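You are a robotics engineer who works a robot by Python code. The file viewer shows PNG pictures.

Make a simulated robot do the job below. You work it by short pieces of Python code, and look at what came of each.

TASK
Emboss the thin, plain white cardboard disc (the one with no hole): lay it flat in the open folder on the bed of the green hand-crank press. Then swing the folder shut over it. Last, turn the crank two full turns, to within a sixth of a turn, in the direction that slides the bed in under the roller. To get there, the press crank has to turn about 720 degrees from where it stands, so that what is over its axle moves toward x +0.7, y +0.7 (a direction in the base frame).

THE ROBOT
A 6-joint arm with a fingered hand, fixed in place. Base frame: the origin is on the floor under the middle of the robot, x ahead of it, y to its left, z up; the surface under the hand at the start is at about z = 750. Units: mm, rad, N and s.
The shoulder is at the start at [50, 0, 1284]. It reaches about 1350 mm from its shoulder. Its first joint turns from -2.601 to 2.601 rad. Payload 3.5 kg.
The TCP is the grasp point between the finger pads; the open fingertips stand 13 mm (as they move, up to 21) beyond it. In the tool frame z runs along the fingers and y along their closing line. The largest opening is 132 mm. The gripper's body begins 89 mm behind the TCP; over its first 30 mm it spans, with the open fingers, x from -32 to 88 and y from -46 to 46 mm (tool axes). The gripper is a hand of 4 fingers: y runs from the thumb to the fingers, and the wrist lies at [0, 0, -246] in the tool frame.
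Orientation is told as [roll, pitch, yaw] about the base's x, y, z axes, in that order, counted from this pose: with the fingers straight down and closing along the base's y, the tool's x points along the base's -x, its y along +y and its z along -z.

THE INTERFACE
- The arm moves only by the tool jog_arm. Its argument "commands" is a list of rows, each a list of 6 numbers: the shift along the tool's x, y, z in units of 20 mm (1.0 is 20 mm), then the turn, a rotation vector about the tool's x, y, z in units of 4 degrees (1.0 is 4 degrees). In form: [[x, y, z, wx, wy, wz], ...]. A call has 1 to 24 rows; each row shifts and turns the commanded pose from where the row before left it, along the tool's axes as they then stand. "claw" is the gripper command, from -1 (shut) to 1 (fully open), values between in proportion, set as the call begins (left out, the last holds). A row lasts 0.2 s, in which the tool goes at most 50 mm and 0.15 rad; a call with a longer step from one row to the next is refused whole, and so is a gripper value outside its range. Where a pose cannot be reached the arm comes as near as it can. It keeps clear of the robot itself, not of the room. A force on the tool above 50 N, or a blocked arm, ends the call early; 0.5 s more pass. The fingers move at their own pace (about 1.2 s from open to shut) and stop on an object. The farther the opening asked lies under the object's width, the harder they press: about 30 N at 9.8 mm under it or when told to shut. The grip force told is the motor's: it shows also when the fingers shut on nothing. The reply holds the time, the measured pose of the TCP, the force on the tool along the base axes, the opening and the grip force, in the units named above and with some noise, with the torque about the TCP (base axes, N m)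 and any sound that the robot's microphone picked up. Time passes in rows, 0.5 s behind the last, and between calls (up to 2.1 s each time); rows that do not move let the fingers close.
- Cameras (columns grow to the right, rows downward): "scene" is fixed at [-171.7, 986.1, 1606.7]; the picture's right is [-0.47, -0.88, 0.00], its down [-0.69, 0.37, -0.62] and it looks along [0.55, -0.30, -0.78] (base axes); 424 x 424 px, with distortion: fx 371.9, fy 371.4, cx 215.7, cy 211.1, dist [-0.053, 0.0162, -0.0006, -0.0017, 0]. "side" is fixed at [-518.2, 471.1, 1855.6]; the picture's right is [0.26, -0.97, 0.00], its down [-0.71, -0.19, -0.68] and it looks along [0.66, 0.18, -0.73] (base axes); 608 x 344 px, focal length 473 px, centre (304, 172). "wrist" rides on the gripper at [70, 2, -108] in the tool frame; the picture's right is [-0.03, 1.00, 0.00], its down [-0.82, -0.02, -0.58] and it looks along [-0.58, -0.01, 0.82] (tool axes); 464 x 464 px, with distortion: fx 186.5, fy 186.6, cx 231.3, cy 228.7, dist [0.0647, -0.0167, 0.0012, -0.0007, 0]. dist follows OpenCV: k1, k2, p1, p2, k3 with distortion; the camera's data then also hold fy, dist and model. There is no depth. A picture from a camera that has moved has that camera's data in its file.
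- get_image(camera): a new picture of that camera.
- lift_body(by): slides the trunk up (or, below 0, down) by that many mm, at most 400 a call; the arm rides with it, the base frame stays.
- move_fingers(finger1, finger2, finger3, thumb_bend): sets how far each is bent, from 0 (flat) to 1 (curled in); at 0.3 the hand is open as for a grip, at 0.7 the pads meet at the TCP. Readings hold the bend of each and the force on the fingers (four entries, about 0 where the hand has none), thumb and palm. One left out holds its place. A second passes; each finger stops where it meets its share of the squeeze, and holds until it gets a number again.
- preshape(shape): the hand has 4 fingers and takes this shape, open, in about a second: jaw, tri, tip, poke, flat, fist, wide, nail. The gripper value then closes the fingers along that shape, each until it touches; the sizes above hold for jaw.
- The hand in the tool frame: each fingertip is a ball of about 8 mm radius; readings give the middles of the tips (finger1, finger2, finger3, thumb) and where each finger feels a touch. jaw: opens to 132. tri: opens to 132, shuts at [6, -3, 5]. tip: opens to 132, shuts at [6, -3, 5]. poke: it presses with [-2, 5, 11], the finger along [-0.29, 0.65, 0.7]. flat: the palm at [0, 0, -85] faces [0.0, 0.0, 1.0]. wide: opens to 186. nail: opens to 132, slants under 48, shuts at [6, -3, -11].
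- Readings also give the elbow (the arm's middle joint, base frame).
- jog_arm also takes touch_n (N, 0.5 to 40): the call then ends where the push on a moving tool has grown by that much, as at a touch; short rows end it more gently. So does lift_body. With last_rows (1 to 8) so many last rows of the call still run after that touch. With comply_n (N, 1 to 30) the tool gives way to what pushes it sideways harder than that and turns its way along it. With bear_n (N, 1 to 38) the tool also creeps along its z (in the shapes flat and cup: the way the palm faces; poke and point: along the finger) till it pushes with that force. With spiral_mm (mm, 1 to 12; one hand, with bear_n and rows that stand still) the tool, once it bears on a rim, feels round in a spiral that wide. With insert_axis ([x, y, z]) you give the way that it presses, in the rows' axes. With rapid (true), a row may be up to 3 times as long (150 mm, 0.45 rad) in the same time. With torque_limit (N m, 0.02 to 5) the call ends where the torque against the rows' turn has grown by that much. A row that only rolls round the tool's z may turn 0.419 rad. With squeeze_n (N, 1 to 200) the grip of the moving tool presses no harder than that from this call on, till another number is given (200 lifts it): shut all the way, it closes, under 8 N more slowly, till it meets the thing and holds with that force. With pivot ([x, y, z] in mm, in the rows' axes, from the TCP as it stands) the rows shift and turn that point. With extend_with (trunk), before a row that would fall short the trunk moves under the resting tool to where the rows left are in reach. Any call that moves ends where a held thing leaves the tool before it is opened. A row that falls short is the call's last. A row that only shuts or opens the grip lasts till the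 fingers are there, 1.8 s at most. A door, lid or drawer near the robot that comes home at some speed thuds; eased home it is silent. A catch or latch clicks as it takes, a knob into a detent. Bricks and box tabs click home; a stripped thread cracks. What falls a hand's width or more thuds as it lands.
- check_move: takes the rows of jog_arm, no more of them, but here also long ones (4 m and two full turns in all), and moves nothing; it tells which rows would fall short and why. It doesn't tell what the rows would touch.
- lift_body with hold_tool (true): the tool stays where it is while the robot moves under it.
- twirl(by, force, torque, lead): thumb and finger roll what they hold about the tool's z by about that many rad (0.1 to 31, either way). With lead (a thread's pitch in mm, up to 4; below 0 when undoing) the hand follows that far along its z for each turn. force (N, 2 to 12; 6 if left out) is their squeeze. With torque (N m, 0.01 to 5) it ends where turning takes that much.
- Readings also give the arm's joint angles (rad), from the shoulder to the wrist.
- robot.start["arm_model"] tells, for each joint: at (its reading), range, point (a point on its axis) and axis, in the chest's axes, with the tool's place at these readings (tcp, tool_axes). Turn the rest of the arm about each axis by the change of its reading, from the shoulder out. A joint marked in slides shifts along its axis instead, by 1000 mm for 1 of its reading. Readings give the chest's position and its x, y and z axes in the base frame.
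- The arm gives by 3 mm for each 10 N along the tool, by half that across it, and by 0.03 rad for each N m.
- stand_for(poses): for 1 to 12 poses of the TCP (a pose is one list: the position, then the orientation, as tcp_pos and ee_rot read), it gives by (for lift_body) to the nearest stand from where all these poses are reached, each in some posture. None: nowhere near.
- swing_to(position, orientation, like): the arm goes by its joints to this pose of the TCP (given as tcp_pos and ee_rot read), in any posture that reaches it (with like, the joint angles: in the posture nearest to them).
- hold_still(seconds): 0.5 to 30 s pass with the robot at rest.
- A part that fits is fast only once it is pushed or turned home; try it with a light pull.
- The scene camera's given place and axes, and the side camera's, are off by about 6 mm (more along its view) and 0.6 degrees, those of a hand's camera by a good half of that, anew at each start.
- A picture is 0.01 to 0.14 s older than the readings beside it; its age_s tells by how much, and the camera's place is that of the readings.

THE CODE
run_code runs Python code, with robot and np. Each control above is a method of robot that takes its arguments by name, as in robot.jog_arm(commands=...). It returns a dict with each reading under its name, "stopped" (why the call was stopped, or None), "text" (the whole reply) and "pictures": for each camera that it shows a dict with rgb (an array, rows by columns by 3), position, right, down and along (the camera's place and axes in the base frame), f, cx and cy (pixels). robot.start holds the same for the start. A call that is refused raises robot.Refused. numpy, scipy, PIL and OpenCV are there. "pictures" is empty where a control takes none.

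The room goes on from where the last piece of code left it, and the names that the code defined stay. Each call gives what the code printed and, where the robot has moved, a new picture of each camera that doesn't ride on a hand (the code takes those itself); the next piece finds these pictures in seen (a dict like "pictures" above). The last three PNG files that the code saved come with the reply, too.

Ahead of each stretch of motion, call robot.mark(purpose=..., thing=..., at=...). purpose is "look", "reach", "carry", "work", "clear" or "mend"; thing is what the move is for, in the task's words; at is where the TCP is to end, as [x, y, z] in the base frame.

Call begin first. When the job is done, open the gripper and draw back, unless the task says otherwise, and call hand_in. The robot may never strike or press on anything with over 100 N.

Request:
begin()

```text
The code runs in /workdir/runs/start0.
clock: 0.0
tcp_pos: [700.8, 400.5, 1037.4]
ee_rot: [0.0, 0.0, -0.002]
force: [0.2, -0.6, -0.2]
wrist_torque: [-0.02, 0.02, 0.04]
opening: 131.7
gripper_force: 0.1
shape: jaw
bend: [0.3, 0.3, 0.3, 0.3]
finger forces: [0.0, 0.0, 0.0, 0.0, 0.0, 0.1]
fingertips: [[17.5, 73.5, 5.4], [-18.5, 73.5, 5.5], [-17.6, -74.0, 4.9], [18.2, -74.4, 5.3]]
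joint angles: [-0.552, 0.0, 0.131, 0.154, 0.0, -1.571, -1.019]
elbow: [617.0, 347.9, 1278.6]
trunk travel left (down, up): [-949.0, 21.0]
chest position: [1.1, 0.4, 1286.0]
chest axes: [[1.0, 0.0, 0.0], [0.0, 1.0, 0.0], [0.0, 0.0, 1.0]]
at 0 s; pictures: scene, side
```

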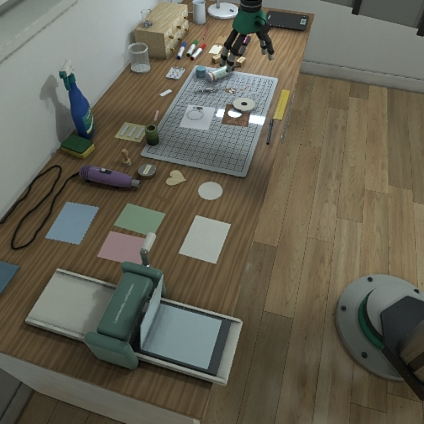

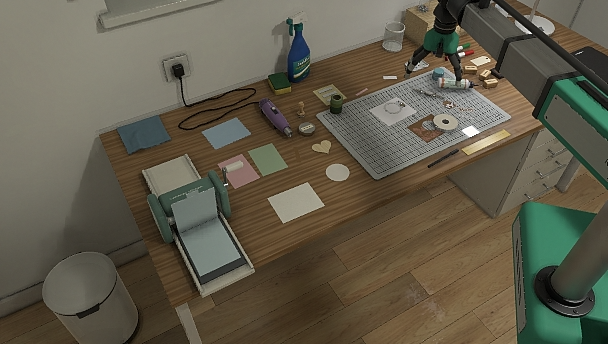

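```python
import numpy as np, cv2, json
from PIL import Image
s=robot.start
print(s.keys())
for k,v in s.items():
    if k not in('pictures','text'): print(k,v)
for c,p in s['pictures'].items():
    print(c,{k:(v if k!='rgb' else v.shape) for k,v in p.items()})
def up(rgb,box,sc,name):
    x0,y0,x1,y1=box
    im=Image.fromarray(rgb[y0:y1,x0:x1]).resize(((x1-x0)*sc,(y1-y0)*sc),Image.BICUBIC); im.save(name)
up(s['pictures']['scene']['rgb'],(0,140,280,424),4,'a.png')
up(s['pictures']['side']['rgb'],(110,110,370,320),5,'b.png')
w=robot.get_image(camera='wrist')
print(w.keys())
print({k:(v if k!='rgb' else v.shape) for k,v in w['pictures']['wrist'].items()})
up(w['pictures']['wrist']['rgb'],(0,0,464,464),2,'c.png')
```

```text
dict_keys(['stopped', 'text', 'clock', 'tcp_pos', 'ee_rot', 'force', 'wrist_torque', 'opening', 'gripper_force', 'shape', 'bend', 'finger forces', 'fingertips', 'joint angles', 'elbow', 'trunk travel left (down, up)', 'chest position', 'chest axes', 'pictures', 'arm_model'])
stopped None
clock 0.0
tcp_pos [700.8, 400.5, 1037.4]
ee_rot [0.0, 0.0, -0.002]
force [0.2, -0.6, -0.2]
wrist_torque [-0.02, 0.02, 0.04]
opening 131.7
gripper_force 0.1
shape jaw
bend [0.3, 0.3, 0.3, 0.3]
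finger forces [0.0, 0.0, 0.0, 0.0, 0.0, 0.1]
fingertips [[17.5, 73.5, 5.4], [-18.5, 73.5, 5.5], [-17.6, -74.0, 4.9], [18.2, -74.4, 5.3]]
joint angles [-0.552, 0.0, 0.131, 0.154, 0.0, -1.571, -1.019]
elbow [617.0, 347.9, 1278.6]
trunk travel left (down, up) [-949.0, 21.0]
chest position [1.1, 0.4, 1286.0]
chest axes [[1.0, 0.0, 0.0], [0.0, 1.0, 0.0], [0.0, 0.0, 1.0]]
arm_model {'at': [-0.55222, 0.0, 0.13142, 0.15324, 0.0, -1.5708, -1.01857], 'range': [[-2.56563, 2.56563], [0.0, 0.0], [0.0, 0.31416], [0.0, 0.31416], [-2.86234, 2.86234], [-2.00713, 2.00713], [-3.00197, 3.00197]], 'point': [[50.0, 0.0, -110.0], [50.0, 0.0, 0.0], [468.4, 257.8, 0.0], [615.8, 348.7, 0.0], [615.8, 348.7, 0.0], [700.9, 401.1, 0.0], [700.9, 401.1, -65.0]], 'axis': [[0.0, 0.0, -1.0], [0.0, 0.0, 0.0], [0.8513, 0.5247, 0.0], [0.8513, 0.5247, 0.0], [0.8513, 0.5247, 0.0], [0.5246, -0.8513, 0.0001], [0.0, -0.0001, -1.0]], 'slides': [False, False, True, True, False, False, False], 'tcp': [700.9, 401.1, -246.3], 'tool_axes': [[-1.0, 0.0, 0.0], [0.0, 1.0, -0.0001], [0.0, -0.0001, -1.0]]}
scene {'position': array([-171.7,  986.1, 1606.7]), 'right': array([-0.4746, -0.8802,  0.    ]), 'down': array([-0.6871,  0.3705, -0.625 ]), 'along': array([ 0.5501, -0.2966, -0.7806]), 'f': 371.9, 'cx': 215.7, 'cy': 211.1, 'fy': 371.4, 'dist': array([-0.053 ,  0.0162, -0.0006, -0.0017,  0.    ]), 'model': 'radial', 'age_s': 0.065, 'rgb': (424, 424, 3)}
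wrist {'position': array([ 630.4,  403.3, 1145.2]), 'right': array([ 2.490e-02,  9.997e-01, -4.000e-04]), 'down': array([ 0.8168, -0.0201,  0.5766]), 'along': array([ 0.5764, -0.0146, -0.817 ]), 'f': 186.5, 'cx': 231.3, 'cy': 228.7, 'fy': 186.6, 'dist': array([ 0.0647, -0.0167,  0.0012, -0.0007,  0.    ]), 'model': 'radial', 'age_s': 0.018, 'rgb': (464, 464, 3)}
side {'position': array([-518.2,  471.1, 1855.6]), 'right': array([ 0.258 , -0.9661,  0.    ]), 'down': array([-0.7053, -0.1884, -0.6834]), 'along': array([ 0.6603,  0.1763, -0.7301]), 'f': 472.6, 'cx': 304.0, 'cy': 172.0, 'age_s': 0.088, 'rgb': (344, 608, 3)}
dict_keys(['stopped', 'text', 'taken', 'pictures'])
{'position': array([ 630.4,  403.3, 1145.2]), 'right': array([ 2.490e-02,  9.997e-01, -4.000e-04]), 'down': array([ 0.8168, -0.0201,  0.5766]), 'along': array([ 0.5764, -0.0146, -0.817 ]), 'f': 186.5, 'cx': 231.3, 'cy': 228.7, 'fy': 186.6, 'dist': array([ 0.0647, -0.0167,  0.0012, -0.0007,  0.    ]), 'model': 'radial', 'age_s': 0.018, 'rgb': (464, 464, 3)}
at 0 s; pictures: a.png, b.png, c.png
```

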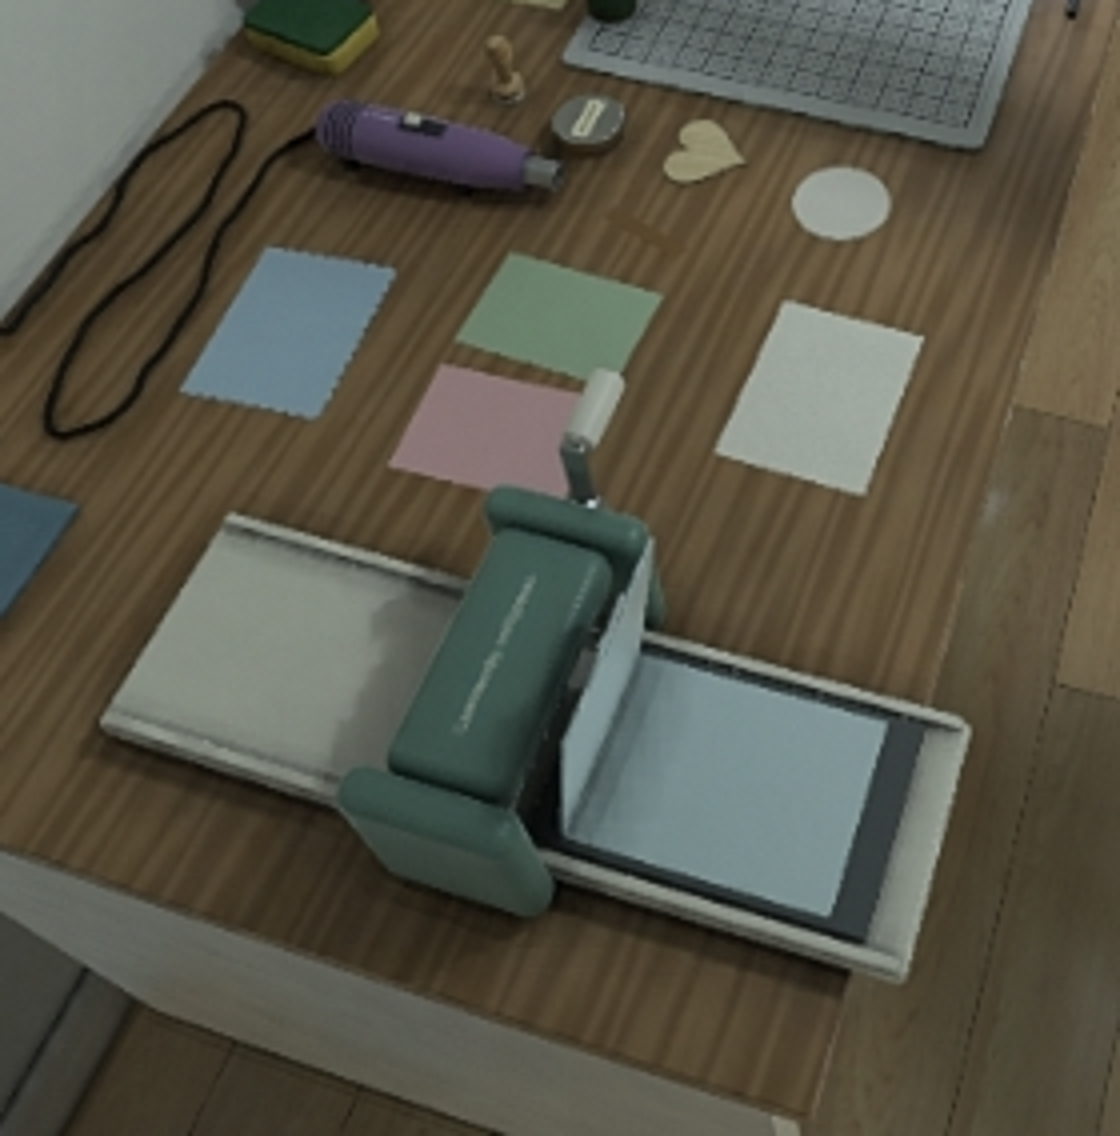

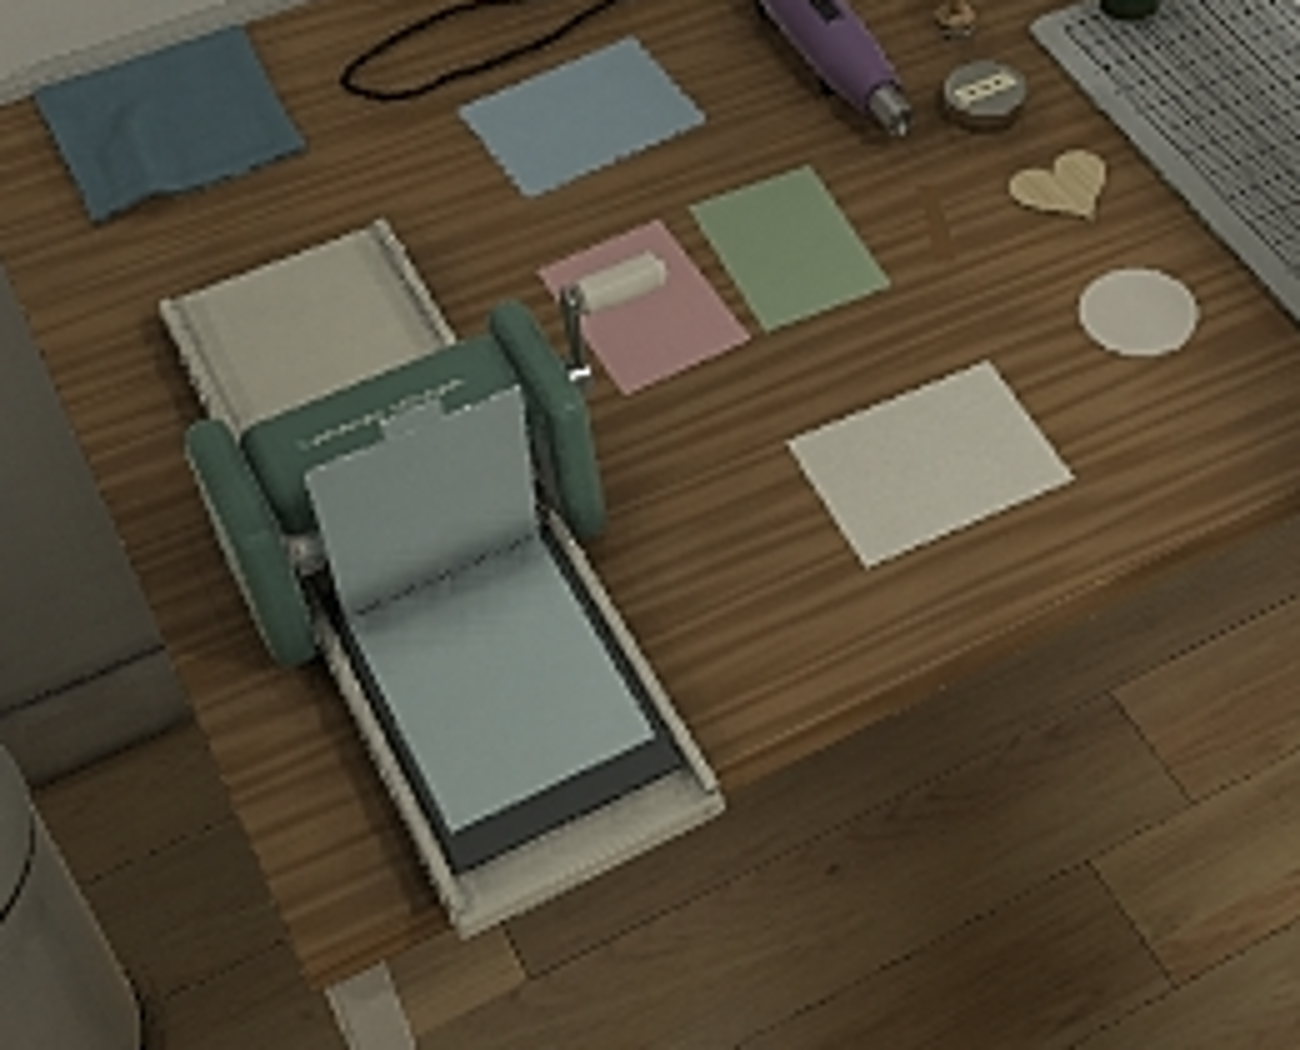

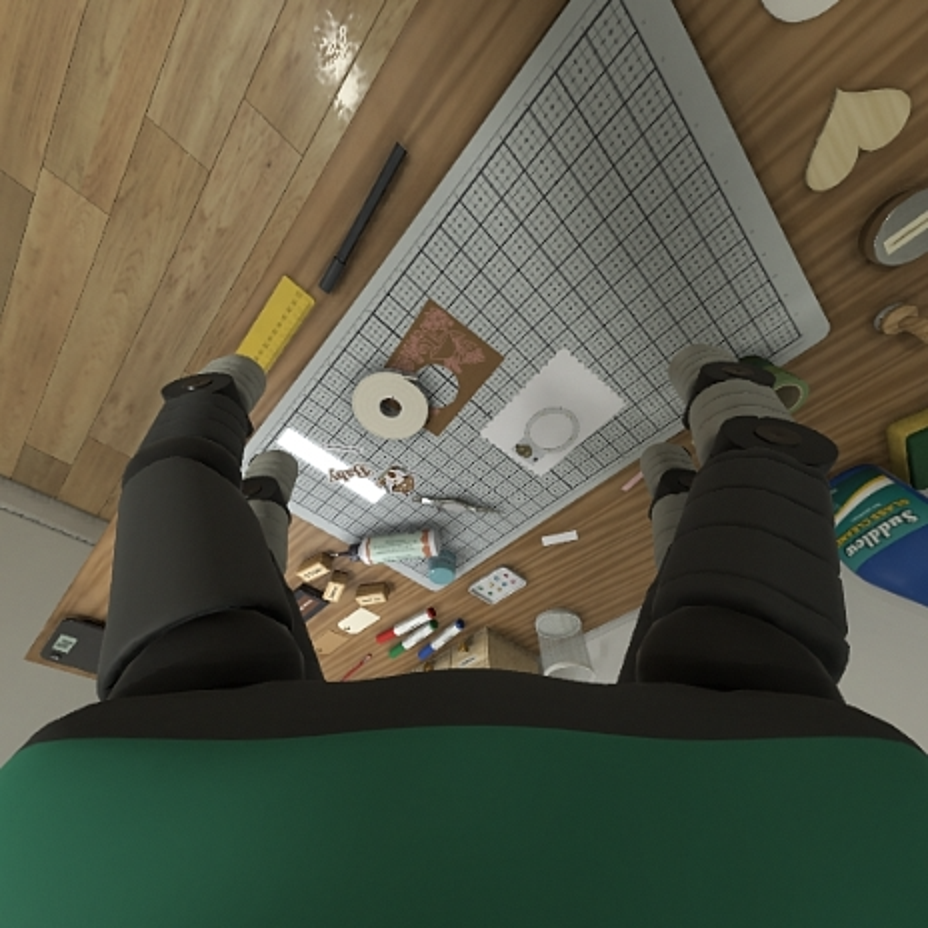

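```python
from scipy.spatial.transform import Rotation as Rot
from scipy.optimize import least_squares
np.set_printoptions(precision=2,suppress=True,linewidth=150)
def K(p): return np.array([[p['f'],0,p['cx']],[0,p.get('fy',p['f']),p['cy']],[0,0,1.]])
def D(p): return np.array(p.get('dist',np.zeros(5)),float)
def RC(p): return np.array([p['right'],p['down'],p['along']],float)
def ray(p,uv):
    n=cv2.undistortPointsIter(np.array([[uv]],float),K(p),D(p),None,None,(3,100,1e-9))[0,0]
    d=RC(p).T@np.array([n[0],n[1],1]); return np.array(p['position'],float),d/np.linalg.norm(d)
def onz(p,uv,z):
    o,d=ray(p,uv); return o+d*(z-o[2])/d[2]
def proj(p,P):
    P=np.atleast_2d(np.array(P,float)); c=(P-p['position'])@RC(p).T
    return cv2.projectPoints(c,np.zeros(3),np.zeros(3),K(p),D(p))[0][:,0]
def tri(*obs):
    A=np.zeros((3,3));b=np.zeros(3);R=[]
    for p,uv in obs:
        o,d=ray(p,uv);M=np.eye(3)-np.outer(d,d);A+=M;b+=M@o;R.append((o,M))
    X=np.linalg.solve(A,b); return X,[round(float(np.linalg.norm(M@(X-o))),1) for o,M in R]
# average several frames for noise
def avg(cam,n=8):
    ims=[]
    for i in range(n):
        p=robot.get_image(camera=cam)['pictures'][cam]; ims.append(p['rgb'].astype(float))
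    p=dict(p); p['rgb']=np.clip(np.mean(ims,0),0,255).astype(np.uint8); return p
sc0=avg('scene'); sd0=avg('side'); wr0=avg('wrist',4)
A=lambda x,y:((x+.5)/4-.5+0,(y+.5)/4-.5+140)
B=lambda x,y:((x+.5)/5-.5+110,(y+.5)/5-.5+110)
pairs={'disc':((841,203),(1138,311)),
'white1':((786,301),(989,361)),'white2':((924,336),(1075,477)),'white3':((863,494),(869,569)),'white4':((716,453),(787,442)),
'green1':((514,254),(809,166)),'green2':((662,296),(889,284)),'green4':((456,342),(691,208)),
'blue1':((272,247),(634,38)),'blue2':((396,269),(706,118)),'blue3':((316,418),(530,197)),'blue4':((181,391),(459,112)),
'fold_nearR':((886,722),(655,737)),'fold_nearL':((830,915),(453,832)),'hingeL':((567,835),(355,616)),'hingeR':((643,655),(536,540)),
'lidtopL':((561,738),(306,474)),'lidtopR':((651,540),(520,386)),
'bedR':((926,730),(684,768)),'bedL':((866,940),(462,874)),
'trayR':((970,724),(724,797)),'trayL':((905,976),(462,930)),'farR':((230,517),(382,222)),'farL':((102,720),(162,303)),
'handle_end':((607,377),(660,267)),'handle_root':((577,443),(570,297)),'hub':((590,505),(578,374)),
'matcorner':((566,58),(1032,30)),'deskcorner':((808,1117),(313,985)),'tab':((583,668),(412,418))}
for k,(a,b) in pairs.items():
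    print(k,*tri((sc0,A(*a)),(sd0,B(*b))))
def upg(p,box,sc,name,gain=1.0):
    x0,y0,x1,y1=box
    a=np.clip(p['rgb'][y0:y1,x0:x1].astype(float)*gain,0,255).astype(np.uint8)
    Image.fromarray(a).resize(((x1-x0)*sc,(y1-y0)*sc),Image.LANCZOS).save(name)
upg(sc0,(70,220,250,400),6,'a.png',1.5)
upg(sd0,(135,145,265,305),7,'b.png',1.5)
```

```text
disc [515.21 636.06 745.67] [0.9, 0.9]
white1 [447.33 717.36 747.41] [1.1, 1.1]
white2 [372.11 643.63 745.32] [1.6, 1.6]
white3 [277.3  744.54 742.29] [2.9, 2.9]
white4 [349.55 818.66 750.5 ] [1.8, 1.8]
green1 [579.72 878.48 754.88] [0.1, 0.1]
green2 [492.48 796.25 750.63] [0.9, 0.9]
green4 [523.77 943.3  751.88] [0.2, 0.2]
blue1 [ 668.89 1037.35  759.76] [0.1, 0.1]
blue2 [605.88 961.15 756.61] [0.3, 0.3]
blue3 [ 505.05 1050.3   753.49] [0.7, 0.7]
blue4 [ 568.16 1127.91  757.58] [1.3, 1.3]
fold_nearR [118.21 814.99 774.21] [3.8, 3.8]
fold_nearL [ 35.67 894.79 776.88] [4.5, 4.5]
hingeL [ 143.95 1002.17  780.19] [1.8, 1.8]
hingeR [219.48 923.52 783.54] [3.7, 3.7]
lidtopL [124.98 985.97 936.17] [4.6, 4.6]
lidtopR [205.04 906.03 935.16] [1.7, 1.7]
bedR [105.75 795.23 768.99] [2.6, 2.6]
bedL [ 16.91 882.98 770.53] [4.1, 4.1]
trayR [ 97.54 769.86 764.48] [3.2, 3.2]
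trayL [ -8.19 872.86 762.62] [4.9, 4.9]
farR [ 431.34 1117.46  784.2 ] [1.5, 1.5]
farL [ 327.29 1216.15  788.78] [2.5, 2.5]
handle_end [337.07 881.46 898.56] [1.2, 1.2]
handle_root [292.05 915.48 912.22] [2.5, 2.5]
hub [290.59 918.24 849.19] [2.6, 2.6]
matcorner [759.02 766.94 755.54] [2.2, 2.2]
deskcorner [-39.14 948.13 724.9 ] [5.7, 5.7]
tab [171.06 959.11 921.93] [6.4, 6.4]
at 0 s; pictures: a.png, b.png
```

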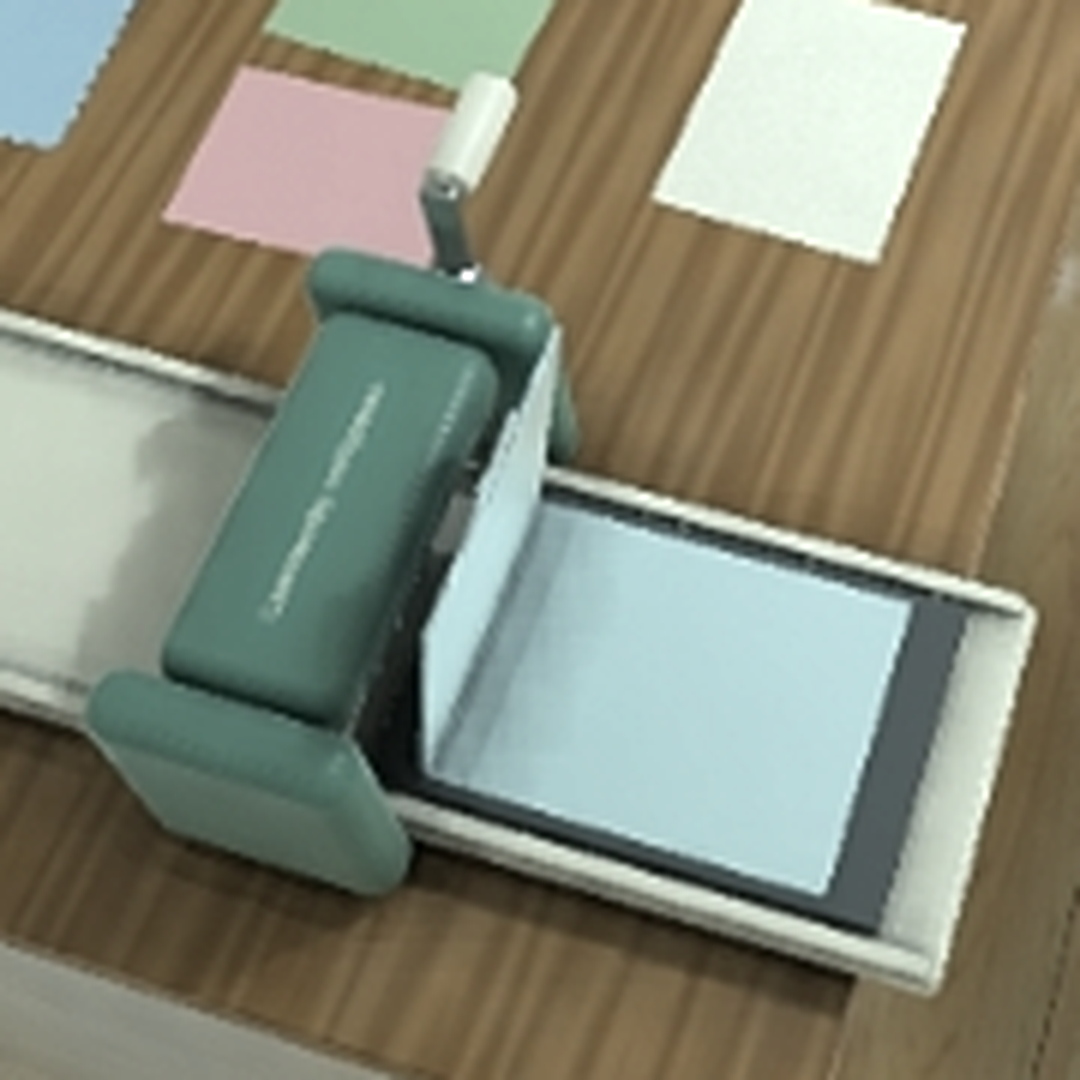

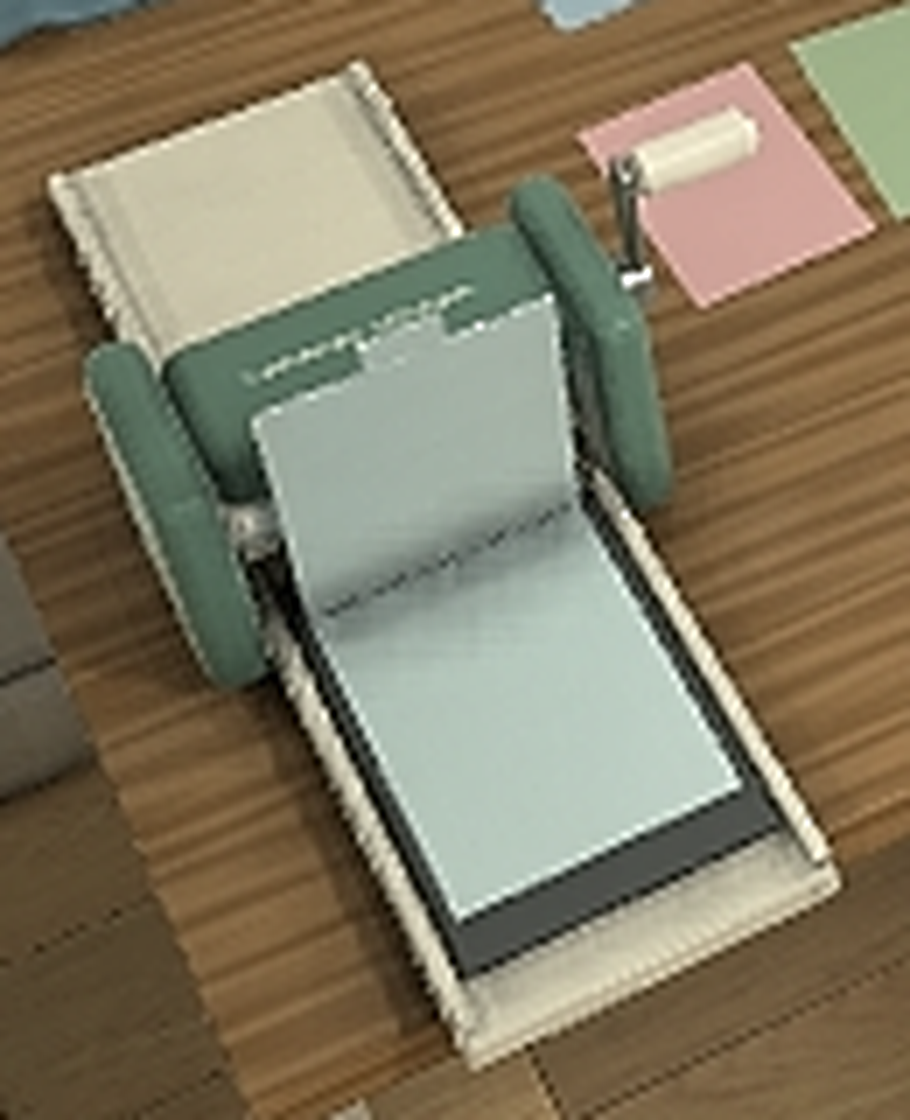

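```python
upg(sc0,(110,0,320,210),5,'a.png',1.3)
upg(sd0,(290,0,550,200),5,'b.png',1.3)
upg(wr0,(100,0,464,320),3,'c.png',1.2)
```

```text
at 0 s; pictures: a.png, b.png, c.png
```

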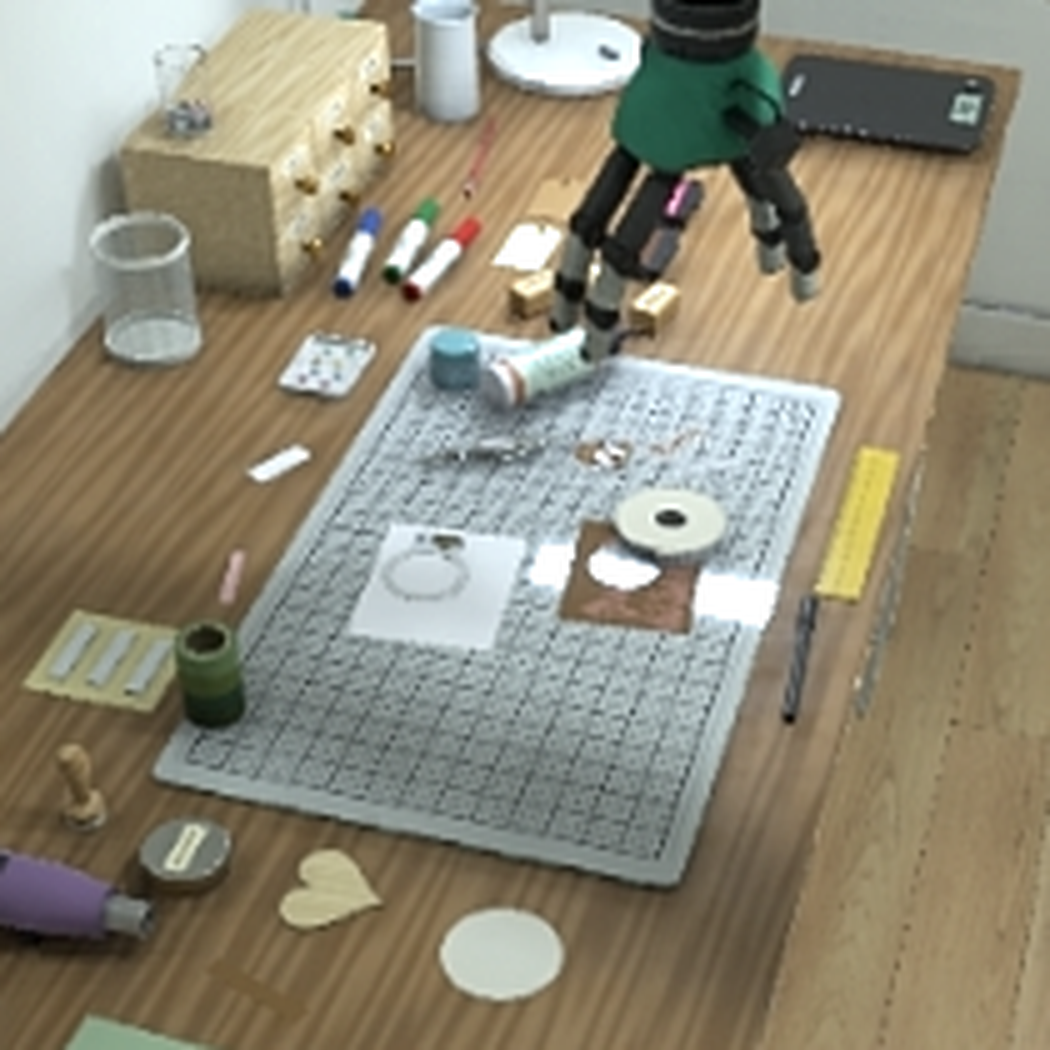

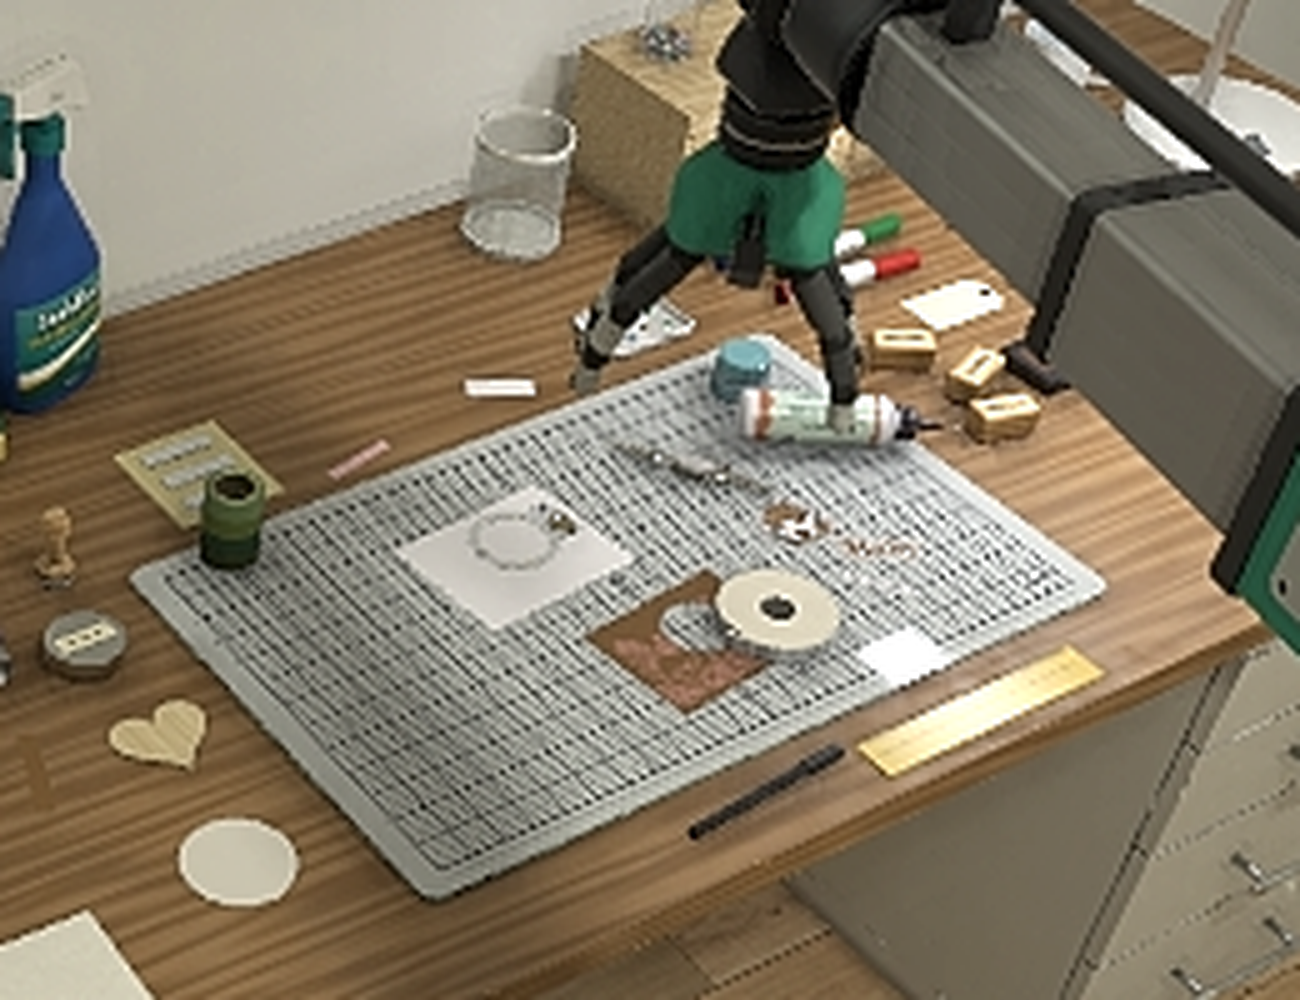

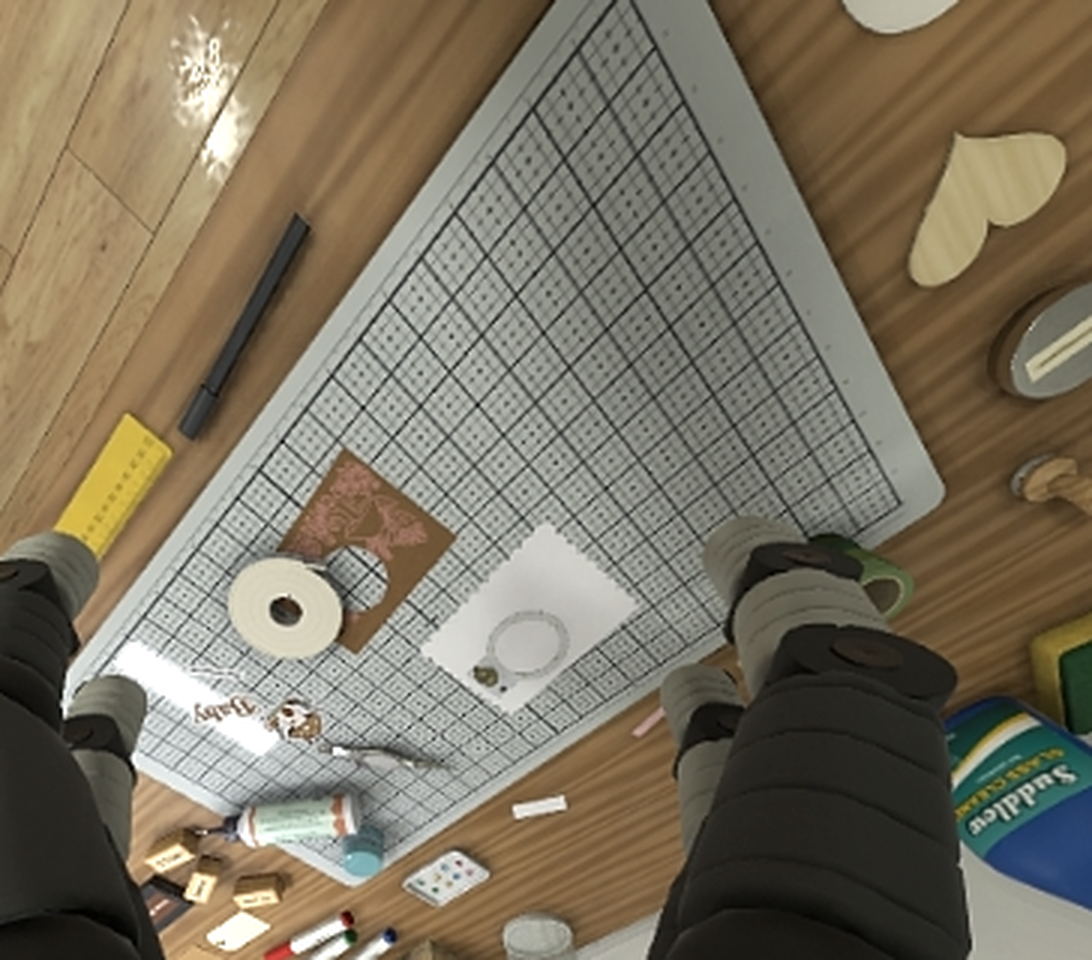

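```python
def mk(x0,y0,sc): return lambda x,y:((x+.5)/sc-.5+x0,(y+.5)/sc-.5+y0)
A2=mk(110,0,5);B2=mk(290,0,5);C2=mk(100,0,3);A3=mk(70,220,6);B3=mk(135,145,7)
pts={} # name: (dz or None, {cam:uv})
for k in ['white1','white2','white3','white4','green1','green2','green4','blue1','blue2','blue3','blue4']:
    pts[k]=(0.3,{'sc':A(*pairs[k][0]),'sd':B(*pairs[k][1])})
pts['disc']=(1.5,{'sc':A(841,203),'sd':B(1138,311)})
pts['pink4']=(0.3,{'sc':A(389,465),'sd':B(538,272)})
pts['pink1']=(0.3,{'sc':A(443,365),'sd':B(659,220)})
pts['hearttip']=(2,{'sc':A2(384,903),'sd':B2(192,771),'wr':C2(957,131)})
pts['heartnotch']=(2,{'sc':A2(303,888),'sd':B2(152,720),'wr':C2(989,224)})
pts['br1']=(2.5,{'sc':A2(690,634),'sd':B2(686,714),'wr':C2(346,447)})
pts['br2']=(2.5,{'sc':A2(557,619),'sd':B2(584,637),'wr':C2(458,536)})
pts['br3']=(2.5,{'sc':A2(583,519),'sd':B2(707,569),'wr':C2(358,655)})
pts['wc1']=(2.5,{'sc':A2(492,649),'sd':B2(494,630),'wr':C2(549,522)})
pts['wc2']=(2.5,{'sc':A2(347,632),'sd':B2(395,551),'wr':C2(640,604)})
pts['wc3']=(2.5,{'sc':A2(392,524),'sd':B2(532,484),'wr':C2(511,715)})
pts['wc4']=(2.5,{'sc':A2(527,539),'sd':B2(636,556),'wr':C2(419,652)})
pts['tape']=(None,{'sc':A2(670,517),'sd':B2(777,607),'wr':C2(286,609)})
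pts['rul1']=(1.5,{'sc':A2(859,601),'sd':B2(888,777),'wr':C2(128,412)})
pts['rul2']=(1.5,{'sc':A2(818,595),'sd':B2(858,750),'wr':C2(173,452)})
pts['rul3']=(1.5,{'sc':A2(899,450),'sd':B2(1105,673)})
pts['label']=(1,{'sc':A2(279,463),'sd':B2(500,387),'wr':C2(539,807)})
pts['grid']=(2,{'sc':A2(184,762),'sd':B2(165,578),'wr':C2(901,502)})
pts['fold_nearR']=(None,{'sc':A3(912,603),'sd':B3(743,785)})
pts['fold_nearL']=(None,{'sc':A3(826,894),'sd':B3(460,921)})
pts['hingeL']=(None,{'sc':A3(430,773),'sd':B3(322,618)})
pts['hingeR']=(None,{'sc':A3(543,500),'sd':B3(578,508)})
pts['lidtopL']=(None,{'sc':A3(421,630),'sd':B3(251,417)})
pts['lidtopR']=(None,{'sc':A3(556,327),'sd':B3(553,294)})
pts['bedL']=(None,{'sc':A3(880,932),'sd':B3(472,977)})
pts['bedR']=(None,{'sc':A3(968,616),'sd':B3(782,826)})
pts['crankpin']=(None,{'sc':A3(444,187),'sd':B3(624,172)})
pts['hend']=(None,{'sc':A3(494,85),'sd':B3(746,128)})
pts['hub']=(None,{'sc':A3(463,277),'sd':B3(636,279)})
pts['trayL']=(None,{'sc':A3(935,985),'sd':B3(470,1055)})
pts['trayR']=(None,{'sc':A3(1034,606),'sd':B3(838,878)})
pts['farR']=(None,{'sc':A(230,517),'sd':B3(358,63)})
pts['farL']=(None,{'sc':A(102,720),'sd':B3(50,178)})
cams={'sc':sc0,'sd':sd0,'wr':wr0}
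sig={'sc':(6,0.6),'sd':(6,0.6),'wr':(3,0.35)}
def adj(p,x):
    q=dict(p);R=Rot.from_rotvec(np.radians(x[3:])).as_matrix()
    q['position']=np.array(p['position'])+x[:3]
    M=RC(p);U,S_,Vt=np.linalg.svd(M);M=U@Vt
    q['right'],q['down'],q['along']=(R@M.T).T;return q
names=list(pts)
X0=np.array([tri(*[(cams[c],uv) for c,uv in pts[n][1].items()])[0] for n in names])
def res(x):
    r=[];cc={}
    for i,c in enumerate(cams):
        xx=x[6*i:6*i+6];cc[c]=adj(cams[c],xx);r+=list(xx[:3]/sig[c][0]*1.3)+list(xx[3:]/sig[c][1]*1.3)
    z0=x[18];r.append((z0-750)/2)
    X=x[19:].reshape(-1,3)
    for n,P in zip(names,X):
        dz,ob=pts[n]
        if dz is not None:r.append((P[2]-z0-dz)/0.7)
        for c,uv in ob.items(): r+=list((proj(cc[c],P)[0]-uv)/(0.4 if dz is not None else 0.8))
    return np.array(r)
x0=np.r_[np.zeros(18),750,X0.ravel()]
sol=least_squares(res,x0,loss='soft_l1')
x=sol.x;print(x[:18].reshape(3,6),x[18],np.sqrt(np.mean(res(x)**2)))
SC,SD,WR=[adj(cams[c],x[6*i:6*i+6]) for i,c in enumerate(cams)]
P3=dict(zip(names,x[19:].reshape(-1,3)))
ea=np.array([1,1,0])/2**.5;eb=np.array([1,-1,0])/2**.5
for n in names: print(n,P3[n],'a,b',round(P3[n]@ea,1),round(P3[n]@eb,1))
```

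```text
[[-6.51  0.26  3.87 -0.12  0.09 -0.12]
 [ 7.68  3.49 -1.92 -0.24  0.22 -0.04]
 [-0.05 -0.81  0.27  0.06  0.06  0.17]] 749.562263659121 0.5168519500390488
white1 [441.18 713.66 749.86] a,b 816.6 -192.7
white2 [364.95 640.49 749.86] a,b 710.9 -194.8
white3 [269.38 741.08 749.69] a,b 714.5 -333.5
white4 [345.86 814.82 749.92] a,b 820.7 -331.6
green1 [579.11 874.71 749.94] a,b 1028.0 -209.0
green2 [488.58 792.28 749.9 ] a,b 905.7 -214.7
green4 [520.87 939.5  749.81] a,b 1032.6 -296.0
blue1 [ 673.24 1035.14  749.93] a,b 1208.0 -255.9
blue2 [607.04 957.92 749.92] a,b 1106.6 -248.1
blue3 [ 503.52 1047.13  749.77] a,b 1096.5 -384.4
blue4 [ 570.56 1126.07  749.81] a,b 1199.7 -392.8
disc [506.42 632.96 750.99] a,b 805.7 -89.5
pink4 [ 441.19 1014.44  749.89] a,b 1029.3 -405.4
pink1 [504.98 955.07 749.91] a,b 1032.4 -318.3
hearttip [580.2  679.33 751.33] a,b 890.6 -70.1
heartnotch [617.1  715.89 751.18] a,b 942.6 -69.9
br1 [714.51 368.71 752.39] a,b 766.0 244.5
br2 [775.58 444.73 752.27] a,b 862.9 233.9
br3 [874.21 366.93 752.07] a,b 877.6 358.7
wc1 [766.8  506.66 752.57] a,b 900.5 183.9
wc2 [833.45 587.   752.34] a,b 1004.4 174.3
wc3 [939.6  499.67 751.98] a,b 1017.7 311.1
wc4 [872.69 417.39 752.16] a,b 912.2 321.9
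tape [822.07 318.16 770.26] a,b 806.3 356.3
rul1 [692.56 233.97 750.93] a,b 655.2 324.3
rul2 [715.88 255.18 750.6 ] a,b 686.6 325.8
rul3 [836.5   93.11 751.02] a,b 657.3 525.7
label [1059.03  540.78  750.26] a,b 1131.2 366.5
grid [761.93 741.76 751.81] a,b 1063.3 14.3
fold_nearR [112.33 810.76 780.03] a,b 652.7 -493.9
fold_nearL [ 31.05 890.91 779.59] a,b 651.9 -608.0
hingeL [141.19 999.3  777.91] a,b 806.4 -606.8
hingeR [218.23 919.87 782.37] a,b 804.8 -496.1
lidtopL [121.92 983.31 936.31] a,b 781.5 -609.1
lidtopR [202.67 902.69 935.  ] a,b 781.6 -495.0
bedL [ 11.81 879.32 775.57] a,b 630.1 -613.4
bedR [100.5  792.41 774.56] a,b 631.4 -489.3
crankpin [291.27 912.77 907.85] a,b 851.4 -439.5
hend [330.65 877.46 901.72] a,b 854.3 -386.7
hub [290.33 915.21 844.99] a,b 852.4 -441.9
trayL [-12.42 870.13 767.36] a,b 606.5 -624.1
trayR [ 92.54 766.45 765.48] a,b 607.4 -476.5
farR [ 431.79 1115.65  778.8 ] a,b 1094.2 -483.6
farL [ 329.3  1216.11  780.34] a,b 1092.8 -627.1
at 0 s; pictures: none, as the robot has not moved
```

```python
ez=np.array([0,0,1.])
def W(a,b,z): return a*ea+b*eb+z*ez
def AB(P): P=np.array(P,float); return np.array([P@ea,P@eb,P[2]])
def ortho(p,ar,br,z,sc=2,gain=1.3,grid=20):
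    bs=np.arange(br[0],br[1],1/sc);as_=np.arange(ar[1],ar[0],-1/sc)
    Bm,Am=np.meshgrid(bs,as_)
    P=Am.reshape(-1,1)*ea+Bm.reshape(-1,1)*eb+z*ez
    c=(P-p['position'])@RC(p).T
    xn=c[:,0]/c[:,2];yn=c[:,1]/c[:,2];d=D(p);r2=xn*xn+yn*yn;f=1+d[0]*r2+d[1]*r2*r2
    u=(xn*f+2*d[2]*xn*yn+d[3]*(r2+2*xn*xn))*p['f']+p['cx'];v=(yn*f+d[2]*(r2+2*yn*yn)+2*d[3]*xn*yn)*p.get('fy',p['f'])+p['cy']
    bad=(c[:,2]<=0)|(r2>3.5);u[bad]=-10;v[bad]=-10
    im=cv2.remap(p['rgb'],u.reshape(Am.shape).astype(np.float32),v.reshape(Am.shape).astype(np.float32),cv2.INTER_CUBIC)
    im=np.clip(im*float(gain),0,255).astype(np.uint8).copy()
    if grid:
        for a in range(int(np.ceil(ar[0]/grid)*grid),int(ar[1]),grid):
            y=int(round((ar[1]-a)*sc));cv2.line(im,(0,y),(8,y),(255,255,0),1);cv2.putText(im,str(a),(10,y+4),0,0.4,(255,255,0),1)
            for b in range(int(np.ceil(br[0]/grid)*grid),int(br[1]),grid):
                cv2.circle(im,(int(round((b-br[0])*sc)),y),1,(255,0,0),-1)
        for b in range(int(np.ceil(br[0]/grid)*grid),int(br[1]),grid*2):
            xx=int(round((b-br[0])*sc));cv2.line(im,(xx,0),(xx,8),(255,255,0),1);cv2.putText(im,str(b),(xx-14,22),0,0.4,(255,255,0),1)
    return im
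Image.fromarray(ortho(SC,(560,960),(-700,300),750,1.5)).save('a.png')
Image.fromarray(ortho(SD,(560,960),(-700,300),750,1.5)).save('b.png')
def fitdisc(p,c0,z,rng=55,thr=None):
    im=ortho(p,(c0[0]-rng,c0[0]+rng),(c0[1]-rng,c0[1]+rng),z,4,1.0,0)
    g=im[...,2].astype(float);ce=np.median(g[rng*4-40:rng*4+40,rng*4-40:rng*4+40]);bg=np.median(np.r_[g[:10].ravel(),g[-10:].ravel()])
    m=(g>(ce+bg)/2).astype(np.uint8)
    cs,_=cv2.findContours(m,cv2.RETR_EXTERNAL,cv2.CHAIN_APPROX_NONE);c=max(cs,key=cv2.contourArea)
    (x_,y_),(d1,d2),an=cv2.fitEllipse(c)
    return np.array([c0[0]+rng-y_/4,c0[1]-rng+x_/4,d1/4,d2/4,an])
print(fitdisc(SC,(805,-90),751),fitdisc(SD,(805,-90),751))
Image.fromarray(ortho(WR,(560,960),(-200,400),750,2)).save('c.png')
```

```text
[806.17 -89.18  74.98  75.72   4.74] [805.4  -89.15  75.2   76.35 177.85]
at 0 s; pictures: a.png, b.png, c.png
```

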